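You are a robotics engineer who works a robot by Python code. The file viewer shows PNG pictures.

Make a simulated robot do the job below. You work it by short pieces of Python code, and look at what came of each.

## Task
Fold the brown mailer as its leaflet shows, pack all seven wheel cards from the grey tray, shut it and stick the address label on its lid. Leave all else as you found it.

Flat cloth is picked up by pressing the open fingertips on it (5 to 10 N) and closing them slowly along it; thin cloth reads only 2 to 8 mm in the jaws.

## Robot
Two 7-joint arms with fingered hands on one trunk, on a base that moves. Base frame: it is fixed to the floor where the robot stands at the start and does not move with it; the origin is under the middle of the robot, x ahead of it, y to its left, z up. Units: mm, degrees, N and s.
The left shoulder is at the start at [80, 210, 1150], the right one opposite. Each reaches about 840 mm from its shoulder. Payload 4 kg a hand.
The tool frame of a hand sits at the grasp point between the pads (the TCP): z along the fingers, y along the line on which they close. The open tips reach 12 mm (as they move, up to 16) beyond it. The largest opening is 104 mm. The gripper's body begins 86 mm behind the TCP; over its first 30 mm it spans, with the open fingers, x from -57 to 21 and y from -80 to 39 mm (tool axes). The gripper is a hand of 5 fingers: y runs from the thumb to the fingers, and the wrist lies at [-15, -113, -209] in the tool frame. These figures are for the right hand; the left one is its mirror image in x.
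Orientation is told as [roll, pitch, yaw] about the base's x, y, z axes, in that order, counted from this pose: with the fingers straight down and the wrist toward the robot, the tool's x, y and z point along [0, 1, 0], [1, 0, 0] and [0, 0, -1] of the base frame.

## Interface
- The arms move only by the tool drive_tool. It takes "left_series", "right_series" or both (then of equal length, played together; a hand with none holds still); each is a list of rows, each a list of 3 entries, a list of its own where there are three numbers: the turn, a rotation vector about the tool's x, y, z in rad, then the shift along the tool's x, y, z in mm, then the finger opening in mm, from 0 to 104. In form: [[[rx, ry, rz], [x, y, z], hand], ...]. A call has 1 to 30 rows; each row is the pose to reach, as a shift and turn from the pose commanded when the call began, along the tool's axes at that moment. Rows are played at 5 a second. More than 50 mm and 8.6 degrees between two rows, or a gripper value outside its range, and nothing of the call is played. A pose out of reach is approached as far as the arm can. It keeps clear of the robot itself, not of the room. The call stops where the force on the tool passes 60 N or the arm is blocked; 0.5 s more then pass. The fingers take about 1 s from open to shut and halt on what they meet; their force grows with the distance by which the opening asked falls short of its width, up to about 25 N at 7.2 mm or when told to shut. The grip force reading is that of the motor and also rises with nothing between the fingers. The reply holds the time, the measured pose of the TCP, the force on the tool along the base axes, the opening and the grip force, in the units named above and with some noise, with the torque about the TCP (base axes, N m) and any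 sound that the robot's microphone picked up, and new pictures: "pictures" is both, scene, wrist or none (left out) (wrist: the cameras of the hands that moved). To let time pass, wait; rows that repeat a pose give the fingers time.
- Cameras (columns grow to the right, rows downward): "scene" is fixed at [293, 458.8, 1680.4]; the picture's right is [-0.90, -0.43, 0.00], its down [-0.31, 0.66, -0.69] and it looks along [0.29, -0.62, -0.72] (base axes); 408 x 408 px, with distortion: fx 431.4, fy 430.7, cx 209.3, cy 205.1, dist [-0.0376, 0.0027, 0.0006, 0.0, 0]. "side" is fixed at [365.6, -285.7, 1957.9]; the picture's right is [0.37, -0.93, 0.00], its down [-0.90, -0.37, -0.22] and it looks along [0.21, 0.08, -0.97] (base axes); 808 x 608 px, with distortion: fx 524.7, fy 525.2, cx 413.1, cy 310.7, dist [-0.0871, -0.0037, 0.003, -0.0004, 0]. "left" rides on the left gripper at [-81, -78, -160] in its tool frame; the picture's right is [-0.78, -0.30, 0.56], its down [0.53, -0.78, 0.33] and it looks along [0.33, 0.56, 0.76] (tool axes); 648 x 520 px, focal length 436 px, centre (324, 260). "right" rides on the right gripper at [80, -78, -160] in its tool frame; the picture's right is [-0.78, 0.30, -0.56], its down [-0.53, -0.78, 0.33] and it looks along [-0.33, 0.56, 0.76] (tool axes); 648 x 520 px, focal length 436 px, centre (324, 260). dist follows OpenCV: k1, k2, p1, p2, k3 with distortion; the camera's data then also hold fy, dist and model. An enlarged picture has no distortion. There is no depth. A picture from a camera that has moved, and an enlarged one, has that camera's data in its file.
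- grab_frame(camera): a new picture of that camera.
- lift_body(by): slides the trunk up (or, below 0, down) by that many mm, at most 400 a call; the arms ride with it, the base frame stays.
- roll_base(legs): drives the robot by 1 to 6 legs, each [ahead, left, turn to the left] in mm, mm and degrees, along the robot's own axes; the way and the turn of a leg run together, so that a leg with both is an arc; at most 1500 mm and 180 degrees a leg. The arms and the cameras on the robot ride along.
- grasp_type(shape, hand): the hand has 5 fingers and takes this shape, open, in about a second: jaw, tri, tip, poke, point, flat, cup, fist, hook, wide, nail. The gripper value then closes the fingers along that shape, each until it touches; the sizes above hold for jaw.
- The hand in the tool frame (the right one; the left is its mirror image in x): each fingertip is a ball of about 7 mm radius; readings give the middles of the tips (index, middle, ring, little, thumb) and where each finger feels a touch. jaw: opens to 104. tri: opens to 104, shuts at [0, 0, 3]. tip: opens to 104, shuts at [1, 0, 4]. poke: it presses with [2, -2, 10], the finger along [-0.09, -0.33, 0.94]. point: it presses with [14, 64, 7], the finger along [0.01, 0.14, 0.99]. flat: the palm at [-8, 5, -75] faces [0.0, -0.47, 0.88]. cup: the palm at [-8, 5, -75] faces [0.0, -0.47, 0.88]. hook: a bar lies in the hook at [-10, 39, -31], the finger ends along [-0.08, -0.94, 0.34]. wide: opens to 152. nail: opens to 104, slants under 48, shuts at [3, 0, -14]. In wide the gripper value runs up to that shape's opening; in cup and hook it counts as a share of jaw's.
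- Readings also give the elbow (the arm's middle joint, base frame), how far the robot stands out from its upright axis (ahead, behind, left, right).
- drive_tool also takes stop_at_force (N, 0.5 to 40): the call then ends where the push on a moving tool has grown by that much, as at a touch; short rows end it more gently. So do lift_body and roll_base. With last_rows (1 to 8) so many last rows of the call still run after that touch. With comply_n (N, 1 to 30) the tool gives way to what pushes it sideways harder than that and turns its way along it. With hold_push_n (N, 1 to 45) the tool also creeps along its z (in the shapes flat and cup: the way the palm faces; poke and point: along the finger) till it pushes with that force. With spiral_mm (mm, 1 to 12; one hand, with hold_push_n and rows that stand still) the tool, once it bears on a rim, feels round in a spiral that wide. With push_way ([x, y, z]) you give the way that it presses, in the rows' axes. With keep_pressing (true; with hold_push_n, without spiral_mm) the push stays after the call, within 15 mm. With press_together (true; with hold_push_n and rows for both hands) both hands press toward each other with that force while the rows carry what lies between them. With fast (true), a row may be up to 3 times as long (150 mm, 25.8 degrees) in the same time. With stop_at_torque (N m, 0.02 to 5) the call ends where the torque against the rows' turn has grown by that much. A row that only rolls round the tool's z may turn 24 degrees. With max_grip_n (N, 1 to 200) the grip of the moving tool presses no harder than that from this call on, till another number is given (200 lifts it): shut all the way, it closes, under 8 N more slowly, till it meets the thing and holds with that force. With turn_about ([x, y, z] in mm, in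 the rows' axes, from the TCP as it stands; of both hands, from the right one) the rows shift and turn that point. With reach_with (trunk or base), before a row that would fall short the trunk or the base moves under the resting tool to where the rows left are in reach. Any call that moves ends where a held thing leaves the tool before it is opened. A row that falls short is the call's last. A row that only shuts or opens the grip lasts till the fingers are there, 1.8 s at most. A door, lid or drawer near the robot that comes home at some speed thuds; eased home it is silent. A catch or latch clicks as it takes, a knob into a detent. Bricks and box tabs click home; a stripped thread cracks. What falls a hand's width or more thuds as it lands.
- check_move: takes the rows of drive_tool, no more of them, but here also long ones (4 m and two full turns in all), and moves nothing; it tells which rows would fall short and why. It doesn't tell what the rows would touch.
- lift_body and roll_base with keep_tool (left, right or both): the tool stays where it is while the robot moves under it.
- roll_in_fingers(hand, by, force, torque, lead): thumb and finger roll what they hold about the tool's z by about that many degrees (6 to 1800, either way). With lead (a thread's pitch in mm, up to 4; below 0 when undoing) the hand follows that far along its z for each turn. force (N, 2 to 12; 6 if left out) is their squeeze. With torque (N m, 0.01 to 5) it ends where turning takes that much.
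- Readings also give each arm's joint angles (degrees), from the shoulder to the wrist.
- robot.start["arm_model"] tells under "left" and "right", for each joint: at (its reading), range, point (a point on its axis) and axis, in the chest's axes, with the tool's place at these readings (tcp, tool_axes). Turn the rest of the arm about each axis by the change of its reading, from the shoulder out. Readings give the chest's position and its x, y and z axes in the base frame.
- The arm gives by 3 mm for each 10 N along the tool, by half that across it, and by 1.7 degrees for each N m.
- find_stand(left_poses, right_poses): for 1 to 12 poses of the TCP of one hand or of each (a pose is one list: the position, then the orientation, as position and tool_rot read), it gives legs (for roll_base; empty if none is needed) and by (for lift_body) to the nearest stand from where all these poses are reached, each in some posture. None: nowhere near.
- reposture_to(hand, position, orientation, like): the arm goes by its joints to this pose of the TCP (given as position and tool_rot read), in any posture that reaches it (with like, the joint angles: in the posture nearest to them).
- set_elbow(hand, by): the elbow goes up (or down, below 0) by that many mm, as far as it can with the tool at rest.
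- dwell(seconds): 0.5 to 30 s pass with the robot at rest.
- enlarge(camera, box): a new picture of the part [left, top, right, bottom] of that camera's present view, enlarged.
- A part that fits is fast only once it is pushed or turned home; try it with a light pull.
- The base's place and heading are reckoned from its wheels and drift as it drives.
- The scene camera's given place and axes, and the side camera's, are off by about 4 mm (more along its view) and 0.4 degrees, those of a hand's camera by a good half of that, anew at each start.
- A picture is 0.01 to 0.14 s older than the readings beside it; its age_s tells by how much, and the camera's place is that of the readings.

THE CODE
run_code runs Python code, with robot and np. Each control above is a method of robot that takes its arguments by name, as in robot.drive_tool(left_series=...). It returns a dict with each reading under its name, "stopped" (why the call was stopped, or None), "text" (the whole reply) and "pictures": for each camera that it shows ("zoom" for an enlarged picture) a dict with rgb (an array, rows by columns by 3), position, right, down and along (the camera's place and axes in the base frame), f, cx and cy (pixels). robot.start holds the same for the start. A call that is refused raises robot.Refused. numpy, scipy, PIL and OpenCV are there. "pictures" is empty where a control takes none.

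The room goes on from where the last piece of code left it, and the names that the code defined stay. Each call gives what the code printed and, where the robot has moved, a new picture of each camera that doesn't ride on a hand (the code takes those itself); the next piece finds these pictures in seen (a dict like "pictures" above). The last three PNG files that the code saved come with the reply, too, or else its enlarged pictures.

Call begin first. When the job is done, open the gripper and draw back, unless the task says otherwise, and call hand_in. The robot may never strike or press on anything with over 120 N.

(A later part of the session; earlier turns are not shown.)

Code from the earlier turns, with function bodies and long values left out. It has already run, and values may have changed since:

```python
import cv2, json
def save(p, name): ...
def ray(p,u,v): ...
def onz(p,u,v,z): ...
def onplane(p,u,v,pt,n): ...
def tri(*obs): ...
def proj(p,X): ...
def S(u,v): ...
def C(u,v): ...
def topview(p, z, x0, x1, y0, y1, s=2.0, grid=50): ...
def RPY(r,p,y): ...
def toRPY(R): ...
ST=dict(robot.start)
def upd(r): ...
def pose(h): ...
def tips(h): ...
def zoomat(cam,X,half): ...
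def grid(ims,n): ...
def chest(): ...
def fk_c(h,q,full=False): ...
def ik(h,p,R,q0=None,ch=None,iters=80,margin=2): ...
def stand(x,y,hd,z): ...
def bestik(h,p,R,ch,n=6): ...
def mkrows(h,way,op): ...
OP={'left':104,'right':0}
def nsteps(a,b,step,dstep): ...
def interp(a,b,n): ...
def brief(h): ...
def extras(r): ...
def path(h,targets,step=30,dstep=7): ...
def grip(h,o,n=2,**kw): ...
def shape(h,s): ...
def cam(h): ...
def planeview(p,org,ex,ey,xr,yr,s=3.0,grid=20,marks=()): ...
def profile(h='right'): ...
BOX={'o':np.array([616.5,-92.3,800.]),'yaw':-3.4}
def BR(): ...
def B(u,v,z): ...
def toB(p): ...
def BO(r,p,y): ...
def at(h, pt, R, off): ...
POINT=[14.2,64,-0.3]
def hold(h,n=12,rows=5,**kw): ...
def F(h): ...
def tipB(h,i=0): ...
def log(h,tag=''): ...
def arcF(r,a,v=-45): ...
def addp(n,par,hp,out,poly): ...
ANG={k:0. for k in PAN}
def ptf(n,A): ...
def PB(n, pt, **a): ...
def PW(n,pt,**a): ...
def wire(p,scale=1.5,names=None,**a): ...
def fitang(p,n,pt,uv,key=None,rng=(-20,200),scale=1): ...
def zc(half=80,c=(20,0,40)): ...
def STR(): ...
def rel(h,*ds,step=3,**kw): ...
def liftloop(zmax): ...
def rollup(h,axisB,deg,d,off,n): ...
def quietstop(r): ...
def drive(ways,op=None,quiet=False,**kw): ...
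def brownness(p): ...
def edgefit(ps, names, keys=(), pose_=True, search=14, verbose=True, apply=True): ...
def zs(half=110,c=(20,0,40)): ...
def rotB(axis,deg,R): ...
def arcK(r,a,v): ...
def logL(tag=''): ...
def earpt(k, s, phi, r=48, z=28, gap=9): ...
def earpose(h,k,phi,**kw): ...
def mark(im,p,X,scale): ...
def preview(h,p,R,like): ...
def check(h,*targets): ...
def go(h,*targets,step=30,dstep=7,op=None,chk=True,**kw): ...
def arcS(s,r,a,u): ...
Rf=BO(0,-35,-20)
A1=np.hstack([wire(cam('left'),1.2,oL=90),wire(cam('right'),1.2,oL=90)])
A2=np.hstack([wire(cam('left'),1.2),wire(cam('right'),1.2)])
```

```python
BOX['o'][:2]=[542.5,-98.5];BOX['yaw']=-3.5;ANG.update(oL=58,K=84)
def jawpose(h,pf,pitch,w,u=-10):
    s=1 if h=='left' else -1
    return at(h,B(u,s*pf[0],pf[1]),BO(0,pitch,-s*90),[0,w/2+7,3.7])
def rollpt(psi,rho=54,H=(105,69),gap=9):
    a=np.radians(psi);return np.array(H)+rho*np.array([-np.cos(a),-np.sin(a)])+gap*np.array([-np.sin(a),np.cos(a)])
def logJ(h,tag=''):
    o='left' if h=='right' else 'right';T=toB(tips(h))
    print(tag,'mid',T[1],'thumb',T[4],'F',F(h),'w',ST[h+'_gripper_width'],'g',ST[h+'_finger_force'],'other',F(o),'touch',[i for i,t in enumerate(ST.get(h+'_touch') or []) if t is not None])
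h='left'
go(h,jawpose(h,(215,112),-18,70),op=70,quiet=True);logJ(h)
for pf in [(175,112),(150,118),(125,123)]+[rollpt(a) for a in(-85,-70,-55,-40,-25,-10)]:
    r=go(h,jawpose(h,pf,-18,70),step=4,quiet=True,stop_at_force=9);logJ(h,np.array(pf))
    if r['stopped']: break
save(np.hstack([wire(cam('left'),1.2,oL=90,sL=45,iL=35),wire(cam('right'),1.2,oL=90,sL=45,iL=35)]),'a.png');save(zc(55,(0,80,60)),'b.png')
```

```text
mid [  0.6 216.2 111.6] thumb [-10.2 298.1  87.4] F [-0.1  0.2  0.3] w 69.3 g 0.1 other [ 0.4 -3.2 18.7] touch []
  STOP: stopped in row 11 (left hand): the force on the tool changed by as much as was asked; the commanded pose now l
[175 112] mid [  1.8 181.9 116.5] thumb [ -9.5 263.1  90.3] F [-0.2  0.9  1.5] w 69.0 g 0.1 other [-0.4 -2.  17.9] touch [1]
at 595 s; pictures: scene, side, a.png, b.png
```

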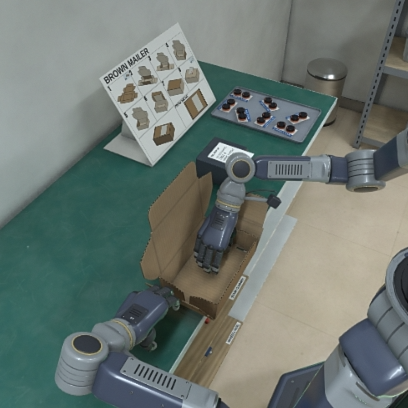

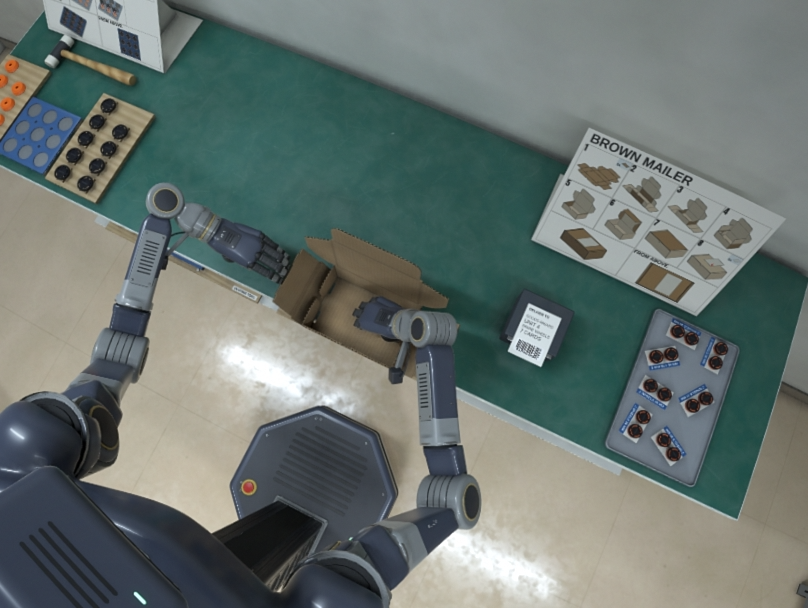

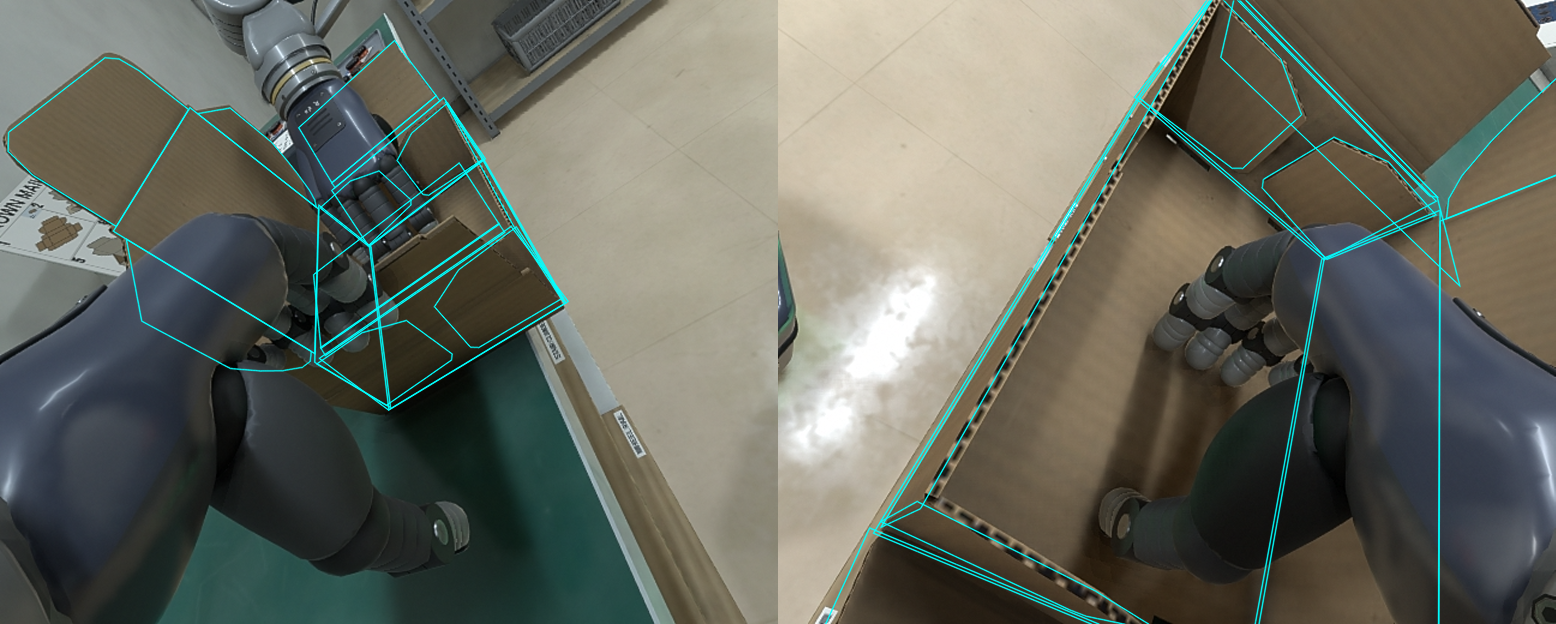

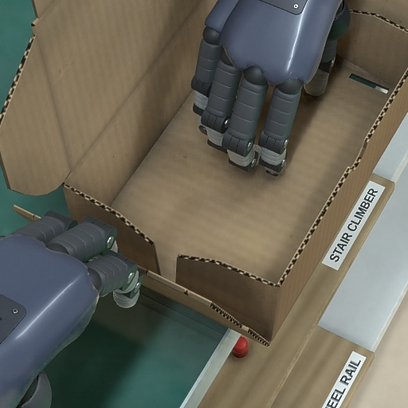

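```python
go(h,jawpose(h,(215,112),-25,104),op=104,quiet=True,step=6);
go(h,jawpose(h,(195,94),-36,104),quiet=True,step=6);logJ(h);print(ST['left_elbow'])
def wallpt(a,r=117): return np.array([108+r*np.cos(np.radians(a)),-1+r*np.sin(np.radians(a))])
for pf,pt in [(wallpt(56),-36),(wallpt(64),-35),(wallpt(73),-33),(wallpt(82,120),-30),(rollpt(-85),-28),(rollpt(-70),-26),(rollpt(-55),-24)]:
    r=go(h,jawpose(h,pf,pt,104),step=4,quiet=True,stop_at_force=9);logJ(h,np.array(pf))
    if r['stopped']: break
save(np.hstack([wire(cam('left'),1.2,oL=90,sL=20,iL=15),wire(cam('right'),1.2,oL=90,sL=20,iL=15)]),'a.png');save(zc(55,(0,80,60)),'b.png')
```

```text
mid [  0.9 193.5  95.8] thumb [-11.3 291.4  28. ] F [ 0.7  0.2 -1.1] w 97.0 g 0.0 other [ 0.5 -2.9 21.1] touch []
[284.6, 271.2, 1001.6]
[173.4  96. ] mid [  2.  174.1  94. ] thumb [-10.7 272.7  27.3] F [-0.2  0.8 -0.3] w 97.0 g 0.1 other [ 1.1 -2.7 19.2] touch []
[159.3 104.2] mid [  1.4 158.3 105.3] thumb [ -9.9 257.9  39.9] F [-0.8  0.7 -0.5] w 97.0 g 0.1 other [-0.1 -2.3 19.6] touch [1]
[142.2 110.9] mid [  0.4 140.6 110. ] thumb [ -9.8 242.8  49.5] F [-0.6 -0.1  0. ] w 97.0 g 0.0 other [-0.  -1.6 20.9] touch [1]
[124.7 117.8] mid [ -0.8 124.2 116.8] thumb [-12.  227.9  60.5] F [-1.8  0.5 -0.6] w 95.9 g 0.0 other [-0.1 -2.  21.2] touch [1]
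[109.3 123.6] mid [  2.  110.3 121.9] thumb [ -9.8 216.1  69.6] F [0.3 1.  0.9] w 93.8 g 0.1 other [-0.7 -2.3 20. ] touch [0, 1]
[ 95.  122.8] mid [  1.9  97.2 122.6] thumb [ -8.9 204.7  75.1] F [-0.2  2.3 -0.5] w 94.3 g 0.1 other [-0.1 -2.4 20.3] touch [1]
[ 81.4 118.4] mid [ -0.1  80.  118.8] thumb [-11.  190.5  72.9] F [0.7 1.9 1.2] w 94.0 g 0.0 other [-0.3 -2.9 19.5] touch [1]
at 610 s; pictures: scene, side, a.png, b.png
```

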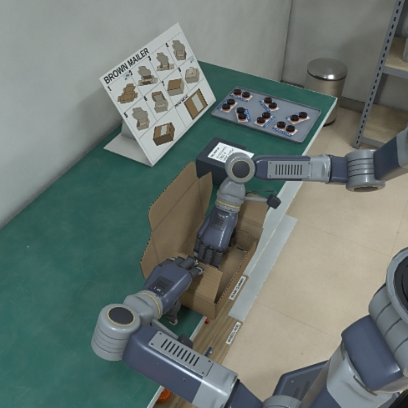

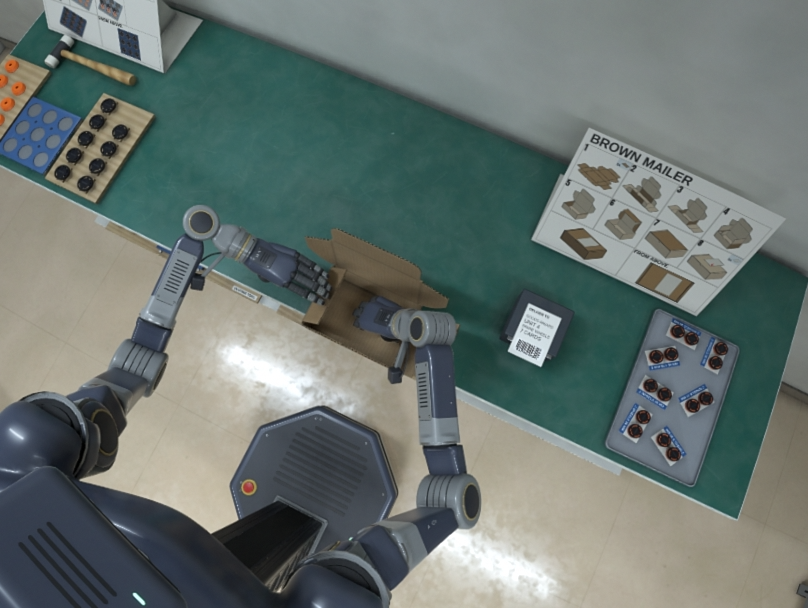

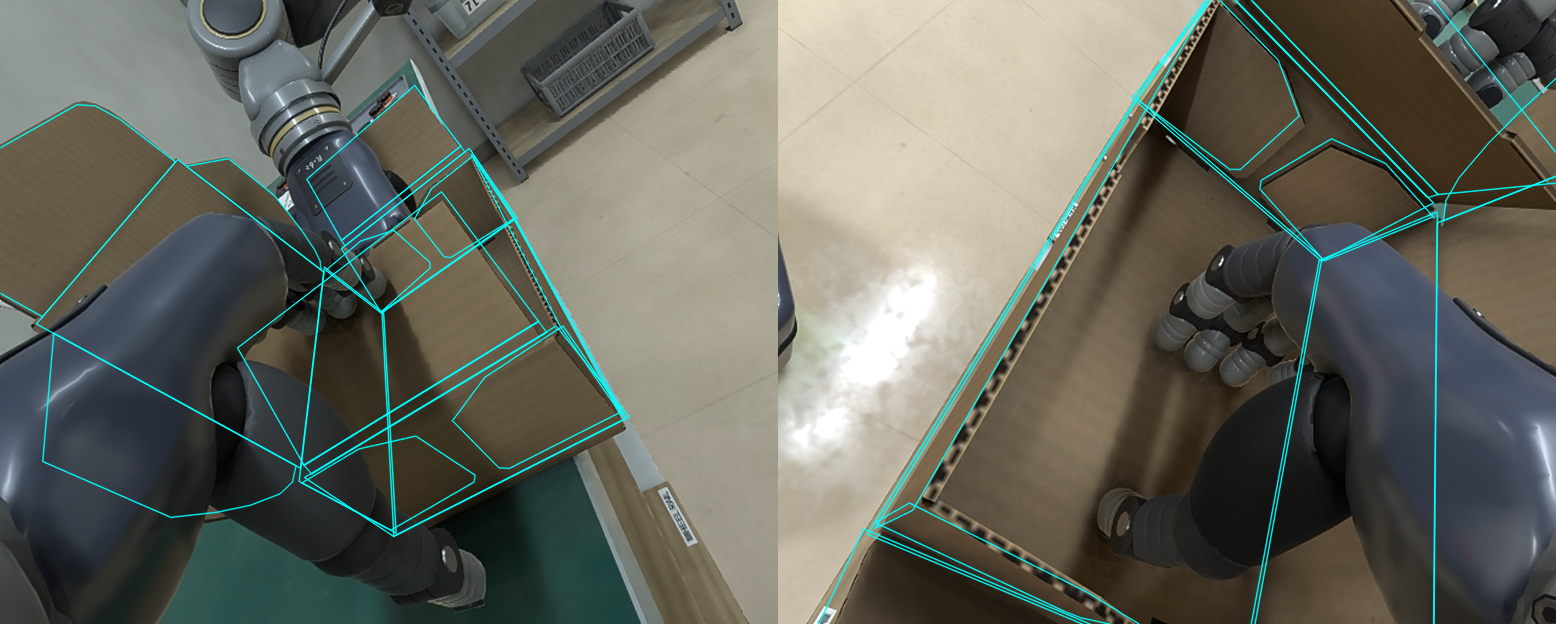

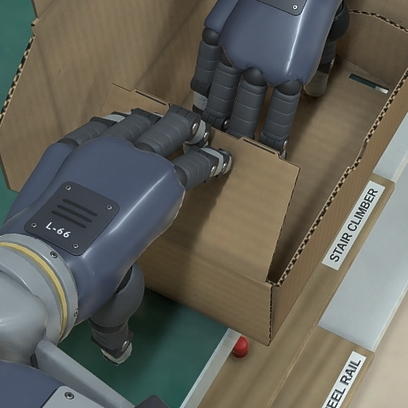

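```python
BOX['o'][:2]=[542.5,-97]
def jaw2(h,pf,pt,u=-10):
    d=np.array(pf,float)-pt;w=min(104,max(0,np.linalg.norm(d)-14.5));pitch=-np.degrees(np.arctan2(d[1],-d[0]))
    return jawpose(h,pf,pitch,w,u),w
def jstep(h,pf,pt,n=5,tag='',**kw):
    P,w=jaw2(h,pf,pt);w0=OP[h]
    ws=[float(x) for x in np.linspace(w0,w,n+1)[1:]] if abs(w-w0)>3.2*n else [w]*n
    if abs(w-w0)<3.1: ws=[w0]*n
    elif abs(w-w0)<=3.2*n:
        k=int(abs(w-w0)//3.1);lv=np.linspace(w0,w,k+1)[1:];ws=[float(lv[min(k-1,int(i*k/n))]) for i in range(n)]
    n=max(n,nsteps(pose(h),P,6,5));r=drive({h:interp(pose(h),P,n)},{h:ws},quiet=True,**kw);logJ(h,tag);return r
OP['left']=95
for psi,pt in [(-40,(158,74)),(-25,(142,66)),(-10,(129,57)),(5,(122,51)),(20,(119.5,46)),(35,(119,40))]:
    r=jstep(h,rollpt(psi),pt,tag=psi,stop_at_force=10)
    if r['stopped']: break
save(np.hstack([wire(cam('left'),1.2,oL=90,sL=70,iL=55),wire(cam('right'),1.2,oL=90,sL=70,iL=55)]),'a.png');save(zc(55,(0,80,60)),'b.png')
```

```text
-40 mid [ -0.   70.9 109.3] thumb [ -9.7 155.1  74.9] F [-0.4  2.1  0.5] w 77.7 g 0.1 other [ 0.3 -3.3 20.9] touch [0]
-25 mid [ 1.  61.4 99. ] thumb [-10.8 141.1  68.5] F [0.7 1.4 0.8] w 71.5 g 0.2 other [ 0.5 -2.5 20. ] touch [1]
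-10 mid [ 2.3 54.  86.2] thumb [ -9.5 129.3  56.4] F [1.3 0.1 2.2] w 66.1 g 0.0 other [ 0.6 -2.7 21.3] touch [1]
5 mid [ 0.3 50.5 72.6] thumb [-11.3 122.3  52.6] F [-0.5  0.6  2.3] w 60.7 g 0.0 other [-0.2 -1.8 20.7] touch [1]
20 mid [ 1.6 51.7 62. ] thumb [ -9.  120.9  47.7] F [ 0.1 -1.3  1.6] w 55.5 g 0.0 other [ 0.7 -1.1 20. ] touch [0, 1]
35 mid [ 1.  56.3 45. ] thumb [-10.8 118.8  39.5] F [ 0.2 -0.8  1.3] w 47.5 g 0.7 other [ 1.6 -1.2 19.5] touch [0, 2]
at 622 s; pictures: scene, side, a.png, b.png
```

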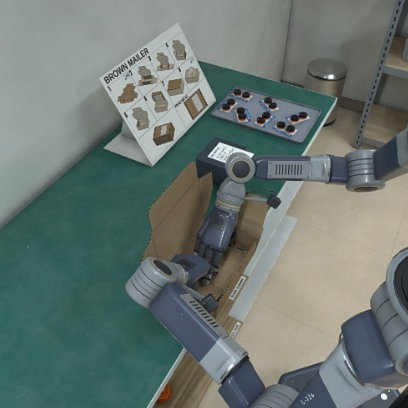

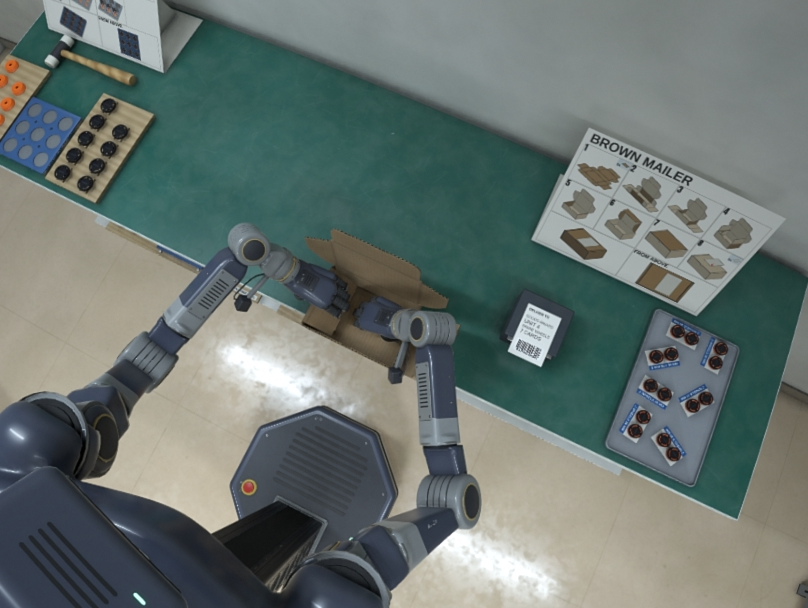

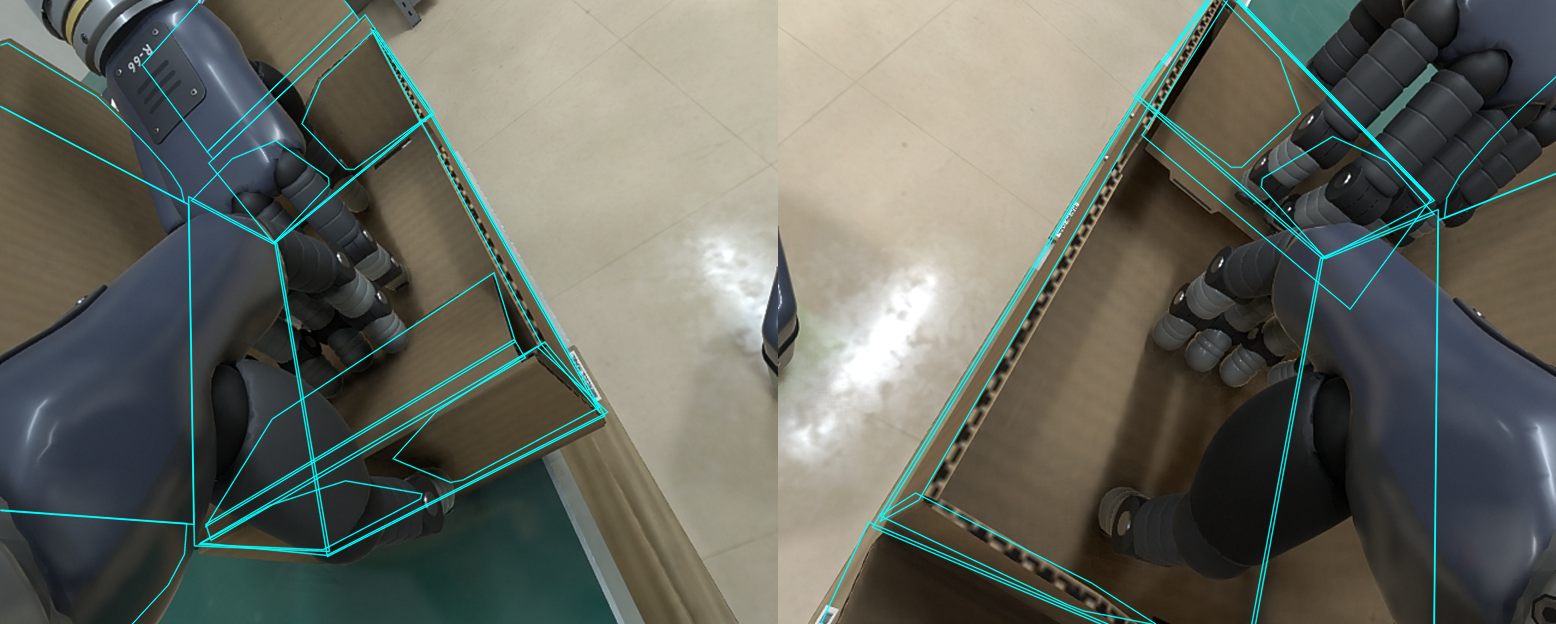

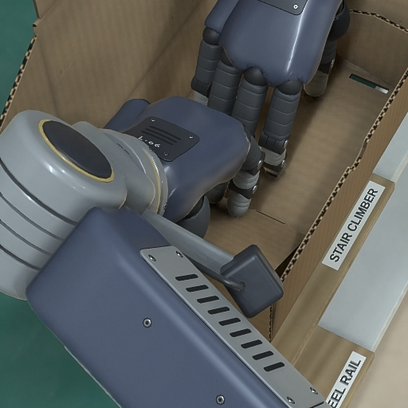

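```python
for psi,pt in [(50,(118.5,35)),(63,(118.5,30)),(74,(118.5,26)),(82,(118.5,24))]:
    r=jstep(h,rollpt(psi,rho=51),pt,tag=psi,stop_at_force=10)
    print([l for l in extras(r) if 'touch' not in l and 'joints' not in l and 'pressing' not in l])
    if r['stopped']: break
save(np.hstack([wire(cam('left'),1.2,oL=90,sL=90,iL=82),cv2.resize(cam('right')['rgb'],None,fx=1.2,fy=1.2)]),'a.png')
save(robot.enlarge(camera='right',box=[260,20,520,230])['pictures']['zoom'],'b.png')
```

```text
50 mid [ 2.6 67.9 34.1] thumb [ -8.5 116.9  36.1] F [-0.2  2.1  3.1] w 35.6 g 1.8 other [ 1.1 -1.  20.3] touch [0, 1, 4]
[]
63 mid [ 0.3 77.5 30.6] thumb [-10.3 117.5  34.2] F [0.5 6.7 4.7] w 29.9 g 3.9 other [ 0.1 -2.2 19.8] touch [0, 4]
[]
74 mid [ 0.8 81.2 25.2] thumb [-10.1 116.2  28.2] F [-0.2  6.  10.4] w 24.2 g 10.7 other [ 0.7 -1.9 19.6] touch [0, 1, 2, 4]
[]
82 mid [ 1.7 82.7 25.4] thumb [ -9.1 116.9  29.8] F [-1.2  2.5 16.5] w 23.1 g 25.1 other [ 0.1  0.5 18.8] touch [0, 1, 2, 4]
[]
at 628 s; pictures: scene, side, a.png, b.png
```

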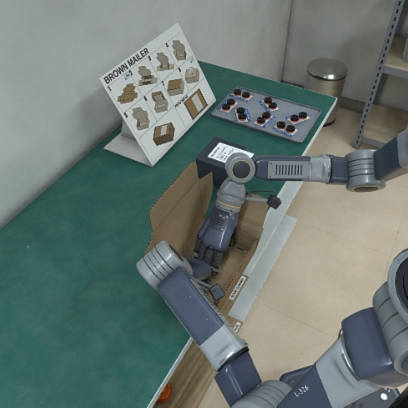

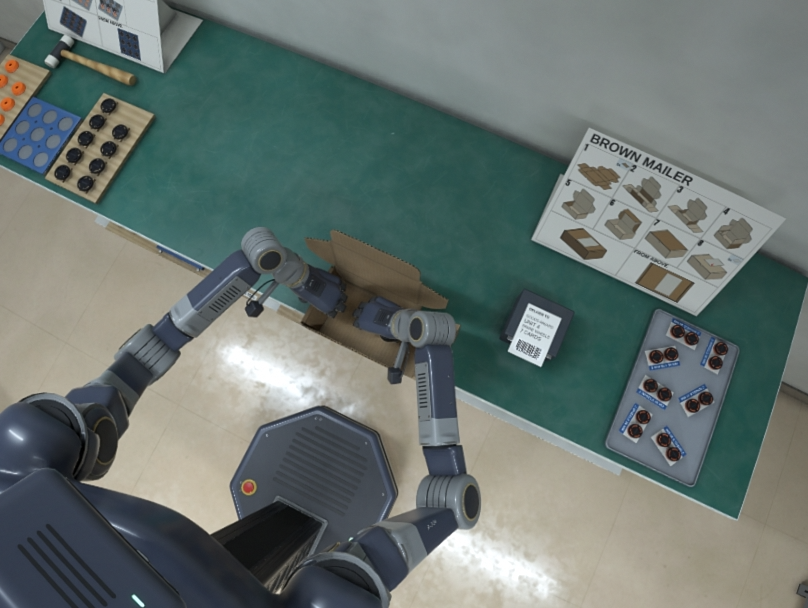

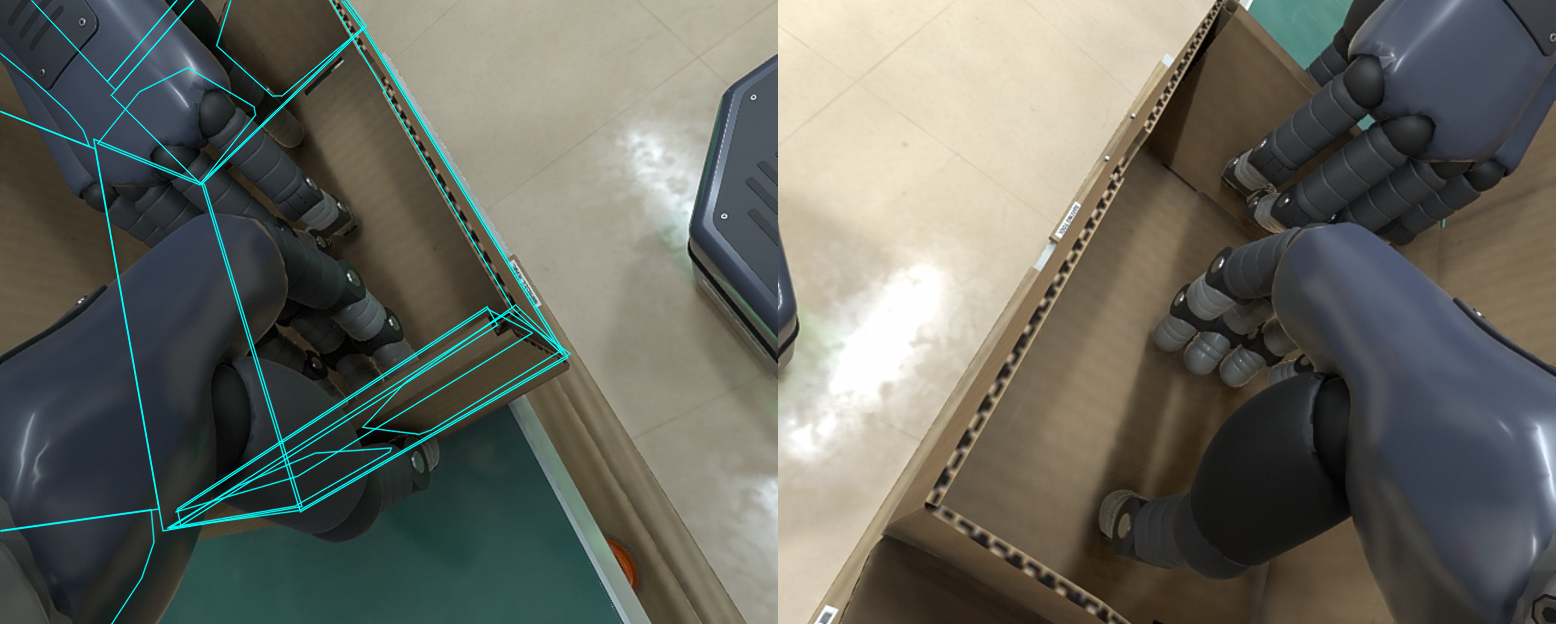

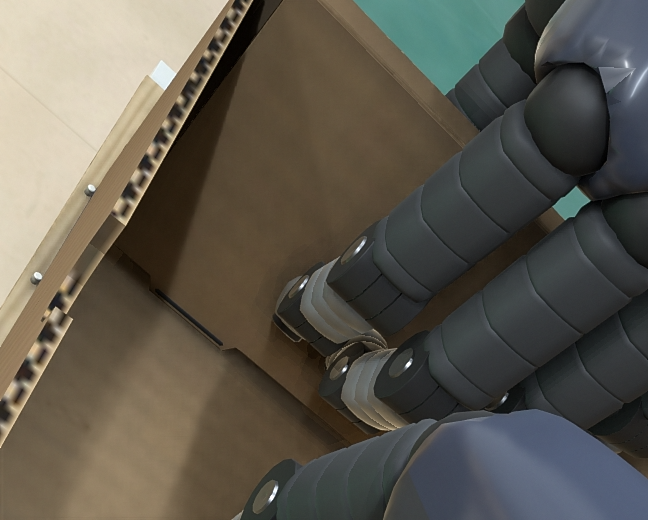

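```python
rel('left',(0,0,3),step=1,quiet=True);logJ('left')
rel('left',(0,0,2),step=1,quiet=True);logJ('left')
ZL=robot.enlarge(camera='left',box=[370,220,490,320])['pictures']['zoom'];save(ZL,'a.png')
save(robot.enlarge(camera='right',box=[260,0,480,190])['pictures']['zoom'],'b.png')
save(zs(35,(-40,95,60)),'c.png')
```

```text
mid [-0.3 85.4 25.5] thumb [-10.3 117.5  30.7] F [0.3 2.8 9.5] w 22.6 g 25.0 other [ 1.6  0.4 20.2] touch [0, 1, 2, 4]
 mid [ 0.9 85.3 25.6] thumb [ -8.8 117.1  29.6] F [-0.4  4.2  5.8] w 21.7 g 23.5 other [ 0.1 -0.8 20. ] touch [0, 1, 2, 4]
at 630 s; pictures: scene, side, a.png, b.png, c.png
```

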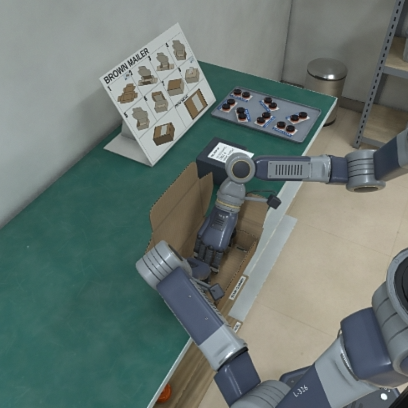

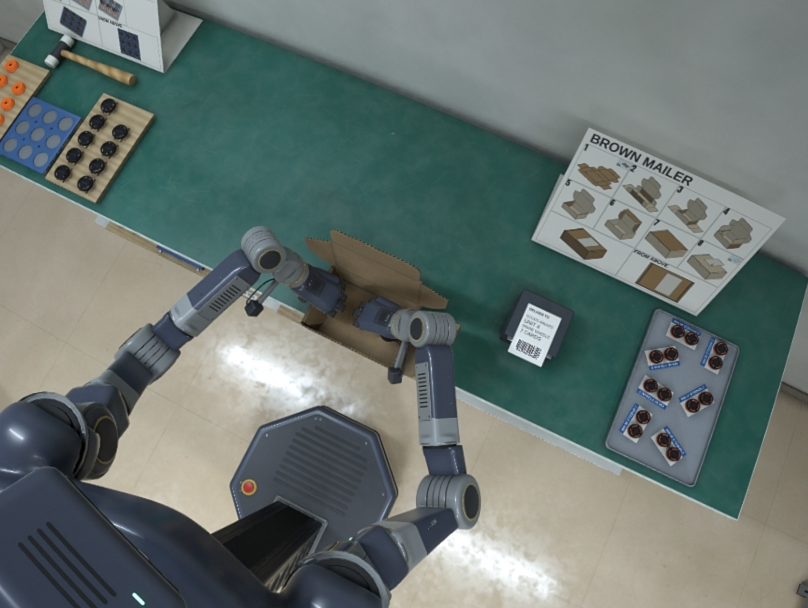

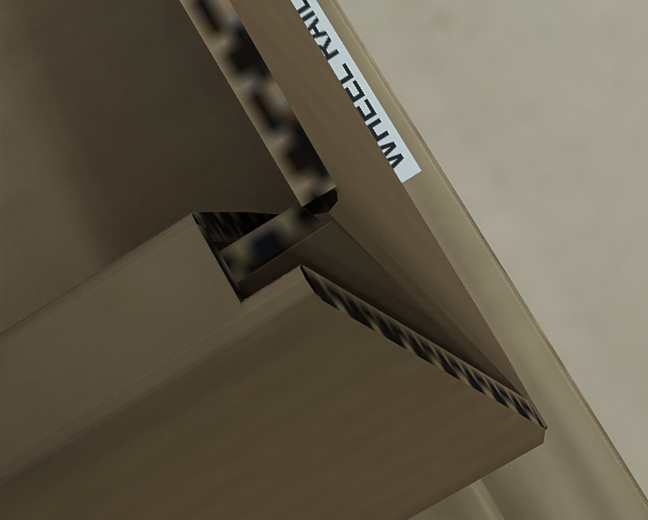

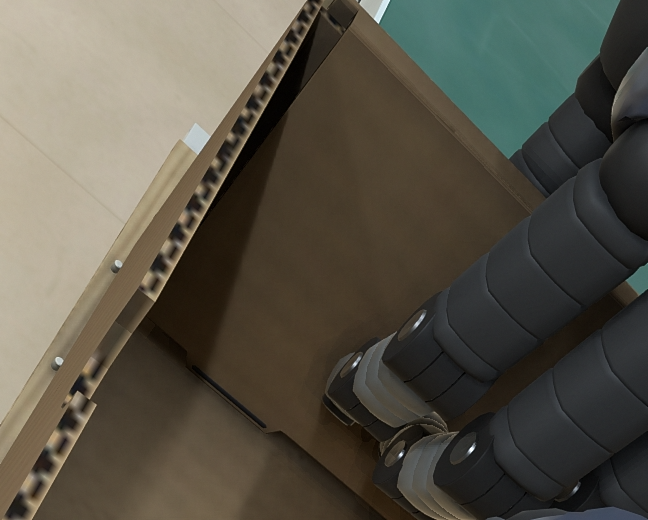

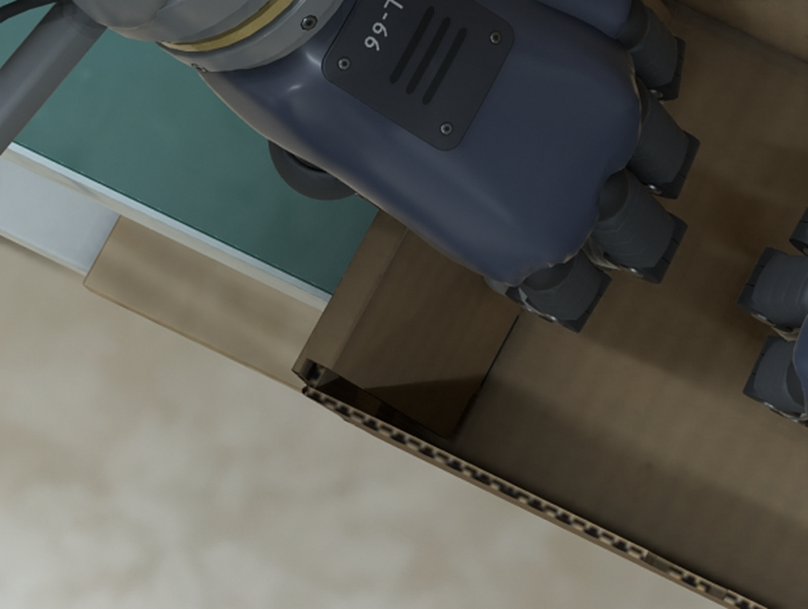

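```python
def showx(r):
    x=[l for l in extras(r) if 'touch' not in l and 'joints allow' not in l and 'pressing' not in l and 'mean force' not in l]
    if x: print('   >>',x)
for i in range(5):
    r=rel('left',(0,0.7,1.5),step=.6,quiet=True);logJ('left');showx(r)
    if F('left')[2]<-2.5: break
ZR=robot.enlarge(camera='right',box=[260,0,480,190])['pictures']['zoom'];save(wire(ZR,1.5,names=['base','oL','sL','iL','F'],oL=89,sL=92,iL=75),'b.png')
ZL=robot.enlarge(camera='left',box=[370,220,490,320])['pictures']['zoom'];save(ZL,'a.png')
```

```text
mid [ 0.6 85.6 25.8] thumb [ -9.1 117.4  29.8] F [-0.5  3.4  3.9] w 21.1 g 22.3 other [ 0.1 -0.5 19.8] touch [0, 1, 2, 4]
 mid [ 1.  87.8 25.3] thumb [-10.1 117.6  29.8] F [0.8 1.9 1.9] w 19.8 g 20.1 other [ 0.2 -0.4 20.4] touch [0, 1, 2, 4]
 mid [ 1.1 87.9 27. ] thumb [-10.3 118.5  30.3] F [0.2 2.6 0.8] w 16.7 g 9.2 other [ 0.6 -0.2 19.6] touch [0, 1, 2, 4]
 mid [ 0.5 86.6 27.7] thumb [-10.4 116.9  33.8] F [-0.7 -0.9 -0.1] w 16.7 g 5.6 other [-0.2 -0.  20.7] touch [0, 1, 2, 4]
 mid [ 0.6 88.4 28.5] thumb [ -9.4 120.6  33.6] F [ 0.2 -0.5  0.2] w 16.0 g 1.8 other [ 0.1 -1.1 21. ] touch [0, 1, 4]
at 636 s; pictures: scene, side, b.png, a.png
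```

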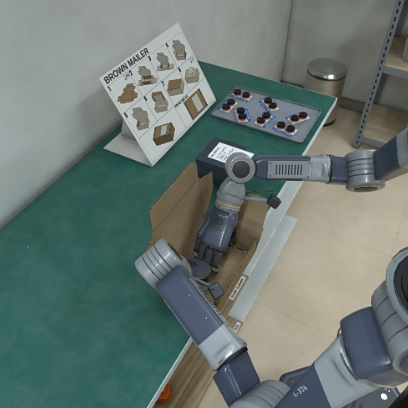

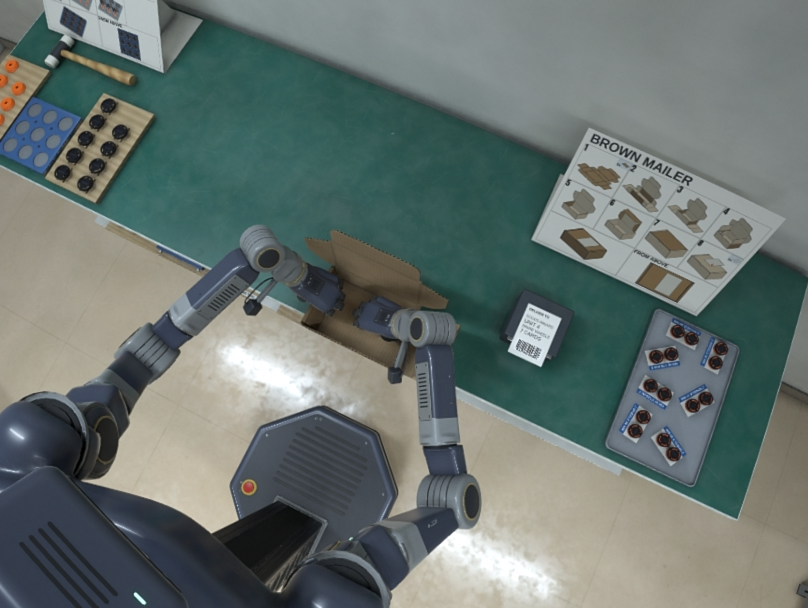

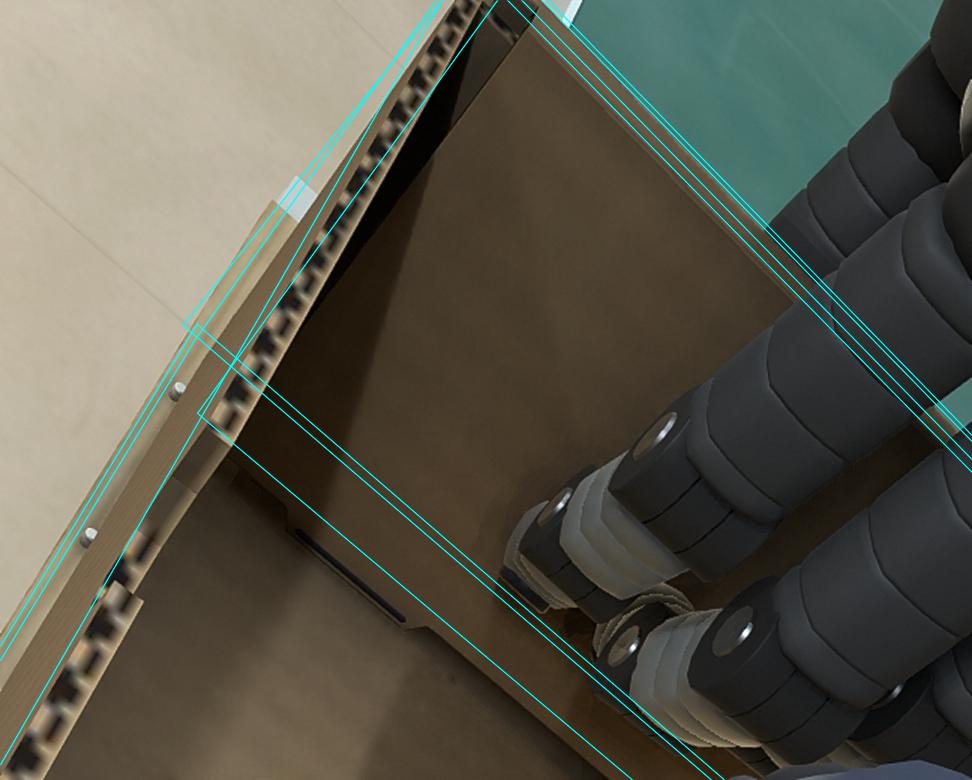

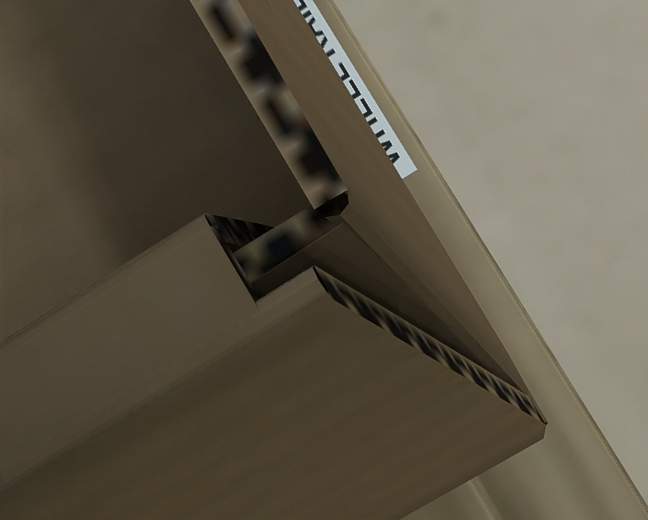

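```python
print('tab',toB(onz(ZR,350/1.5,590/1.5,803)),toB(onz(ZR,410/1.5,628/1.5,803)),'edge',toB(onz(ZR,600/1.5,772/1.5,806)),OP['left'])
for w in (12,8,4):
    r=rel('left',(0,1.5,1.5),step=.4,op=w,quiet=True);logJ('left',w);showx(r)
    for i in range(4):
        f=F('left')
        if f[2]>0.5 or abs(f[1])>4:
            r=rel('left',(0,np.clip(f[1]*.3,-1,1),np.clip(f[2]*.4+.5,0,2)),step=.5,quiet=True);logJ('left');showx(r)
ZR=robot.enlarge(camera='right',box=[260,0,480,190])['pictures']['zoom'];save(wire(ZR,1.5,names=['base','F']),'b.png')
ZL=robot.enlarge(camera='left',box=[370,220,490,320])['pictures']['zoom'];save(ZL,'a.png')
```

```text
tab [-30.5  84.2   0. ] [-19.4  86.3   0. ] edge [17.9 85.3  3. ] 15.314866710754515
12 mid [-0.  90.7 31.6] thumb [-10.8 117.6  35.8] F [-0.9 -0.5 -0.6] w 14.7 g 9.5 other [-0.3 -2.4 19.8] touch [0, 1, 2, 4]
8 mid [-0.7 97.3 33. ] thumb [-11.1 117.7  36.7] F [ 0.3  1.  -0.4] w 10.4 g 9.9 other [-0.3 -1.5 20. ] touch [0, 1, 2, 4]
4 mid [ 0.6 97.3 34. ] thumb [ -9.5 117.3  36.6] F [ 0.2 -1.9 -2. ] w 7.1 g 10.1 other [-1.1 -1.1 20.9] touch [0, 1, 2, 3, 4]
at 641 s; pictures: scene, side, b.png, a.png
```

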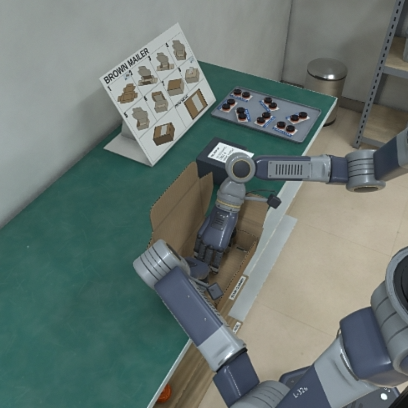

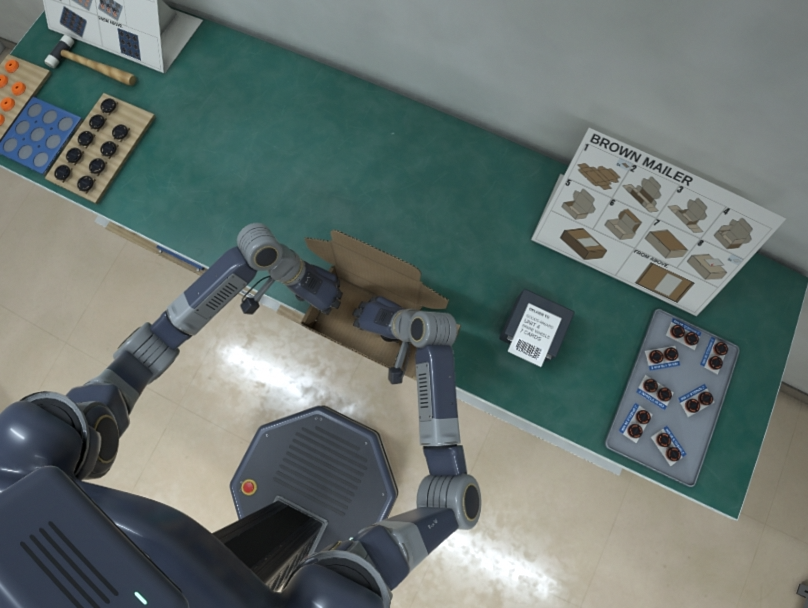

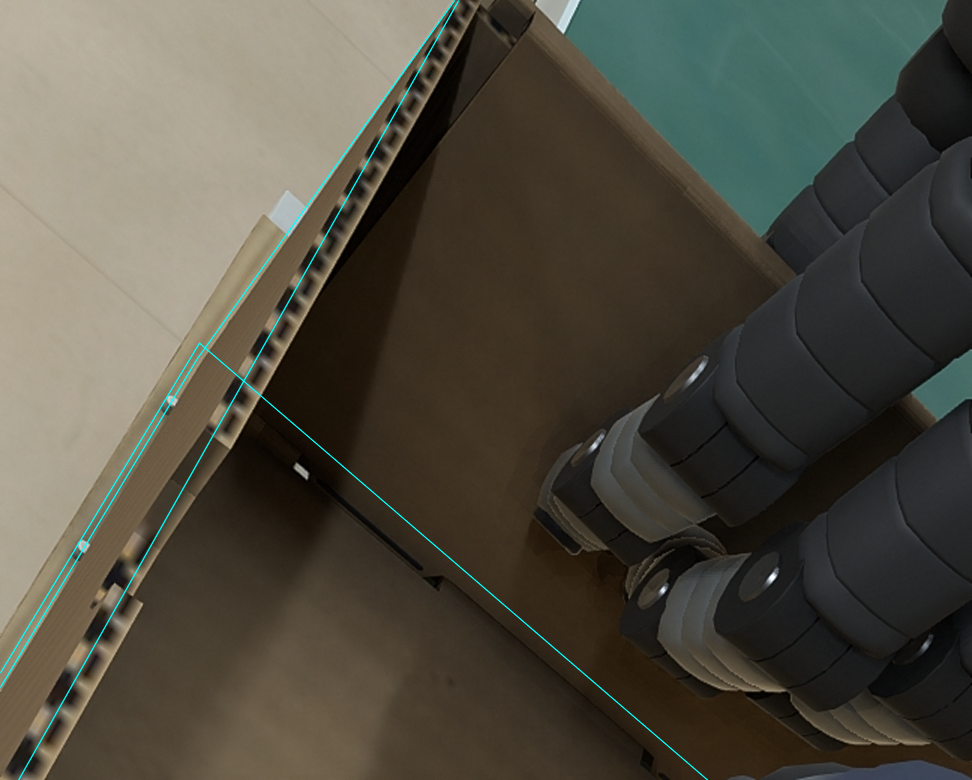

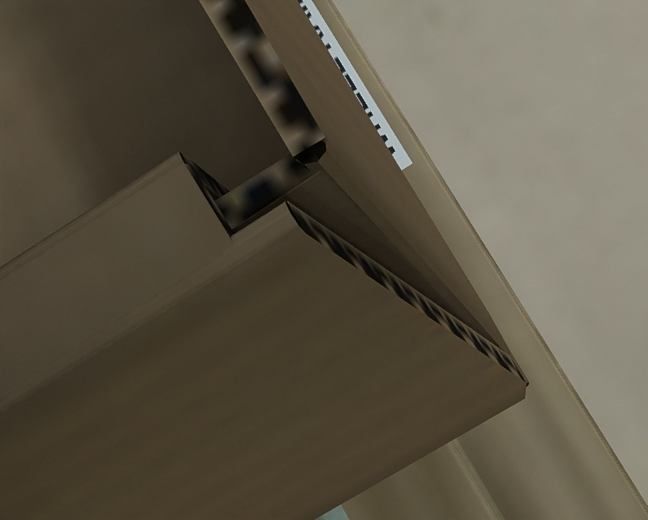

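```python
r=grip('left',0,n=5,quiet=True);logJ('left');showx(r)
for i in range(3):
    r=rel('left',(0,0,-1.2),step=.5,quiet=True);logJ('left');showx(r)
print(r['text'])
Za=robot.enlarge(camera='right',box=[300,70,450,190])['pictures']['zoom']
r=rel('left',(0,0,2),step=1,op=14,quiet=True);showx(r)
r=rel('left',(0,0,0.5),step=.2,op=40,quiet=True);logJ('left');showx(r)
Zb=robot.enlarge(camera='right',box=[300,70,450,190])['pictures']['zoom']
save(np.clip(np.hstack([Za['rgb'],Zb['rgb']])*1.8,0,255),'b.png')
```

```text
mid [ 1.2 98.6 34.1] thumb [-10.3 116.2  37.4] F [-0.8 -2.1 -1.2] w 5.6 g 25.1 other [ 0.3 -1.1 20.9] touch [0, 1, 2, 3, 4]
 mid [ 1.7 98.6 33.7] thumb [ -9.7 117.4  35.9] F [-1.7 -1.1 -0.5] w 4.9 g 24.9 other [-0.4 -0.4 20.2] touch [0, 1, 2, 3, 4]
 mid [ 1.6 98.4 33.1] thumb [ -9.8 117.2  35.3] F [-1.  -0.8  0.1] w 4.9 g 24.6 other [-0.5 -2.  19.6] touch [0, 1, 2, 3, 4]
 mid [ 1.6 98.3 33. ] thumb [ -9.8 117.1  35.2] F [0.1 0.3 0.2] w 4.9 g 25.2 other [-1.9 -2.4 19.6] touch [0, 1, 2, 3, 4]
time: 645.5
left_position: [539.3, 11.1, 840.4]
left_tool_rot: [0.0, 8.1, -93.9]
left_contact_force: [0.1, 0.3, 0.2]
left_wrist_torque: [-0.09, -0.02, -0.12]
left_gripper_width: 4.9
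left_finger_force: 25.2
left_shape: jaw
left_fingertips: [[-5.7, 10.3, 1.6], [11.5, 9.8, 3.0], [27.6, 9.6, -0.3], [43.6, 9.2, -11.7], [-0.1, -9.0, 3.5]]
left_touch: [[-4.3, 6.5, 3.4], [11.8, 5.8, 2.8], [27.0, 4.9, 0.7], [43.1, 3.6, -11.0], [-0.9, -4.1, 1.7]]
left_joint angles: [31.4, 35.0, -54.6, 79.8, 54.8, -88.5, -64.9]
left_elbow: [305.5, 232.0, 991.1]
right_position: [535.8, -135.2, 814.0]
right_tool_rot: [-0.5, -0.5, 87.1]
right_contact_force: [-2.0, -2.3, 19.6]
right_still pressing with: 20
right_wrist_torque: [-0.48, 0.06, 0.06]
right_gripper_width: 55.3
right_finger_force: 0.0
right_shape: jaw
right_fingertips: [[6.0, 35.3, 4.7], [-10.9, 34.6, 3.5], [-26.9, 36.3, 0.4], [-41.8, 38.7, -11.9], [-0.2, -36.3, 2.6]]
right_touch: [-, [-7.7, 34.1, 11.1], -, -, [2.6, -40.0, 10.6]]
right_joint angles: [30.5, 37.1, -64.0, 73.2, 66.6, -74.0, -66.3]
right_elbow: [272.7, -390.5, 997.8]
left joints allow a turn about the tool's z of: [130.0, -160.0]
trunk travel left (down, up): [-619.0, 221.0]
robot x, y, heading: [72.2, -62.0, -3.7]
stands out: [526.0, 270.0, 379.0, 389.0]
chest position: [74.8, -60.8, 1243.3]
chest axes: [[0.9981, -0.0615, -0.0005], [0.0615, 0.9981, 0.0], [0.0005, -0.0001, 1.0]]
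 mid [ 0.3 82.9 31.1] thumb [-10.6 137.1  39.6] F [ 0.5 -0.5  0.1] w 40.2 g 0.1 other [-0.2 -0.5 19.2] touch []
at 648 s; pictures: scene, side, b.png
```

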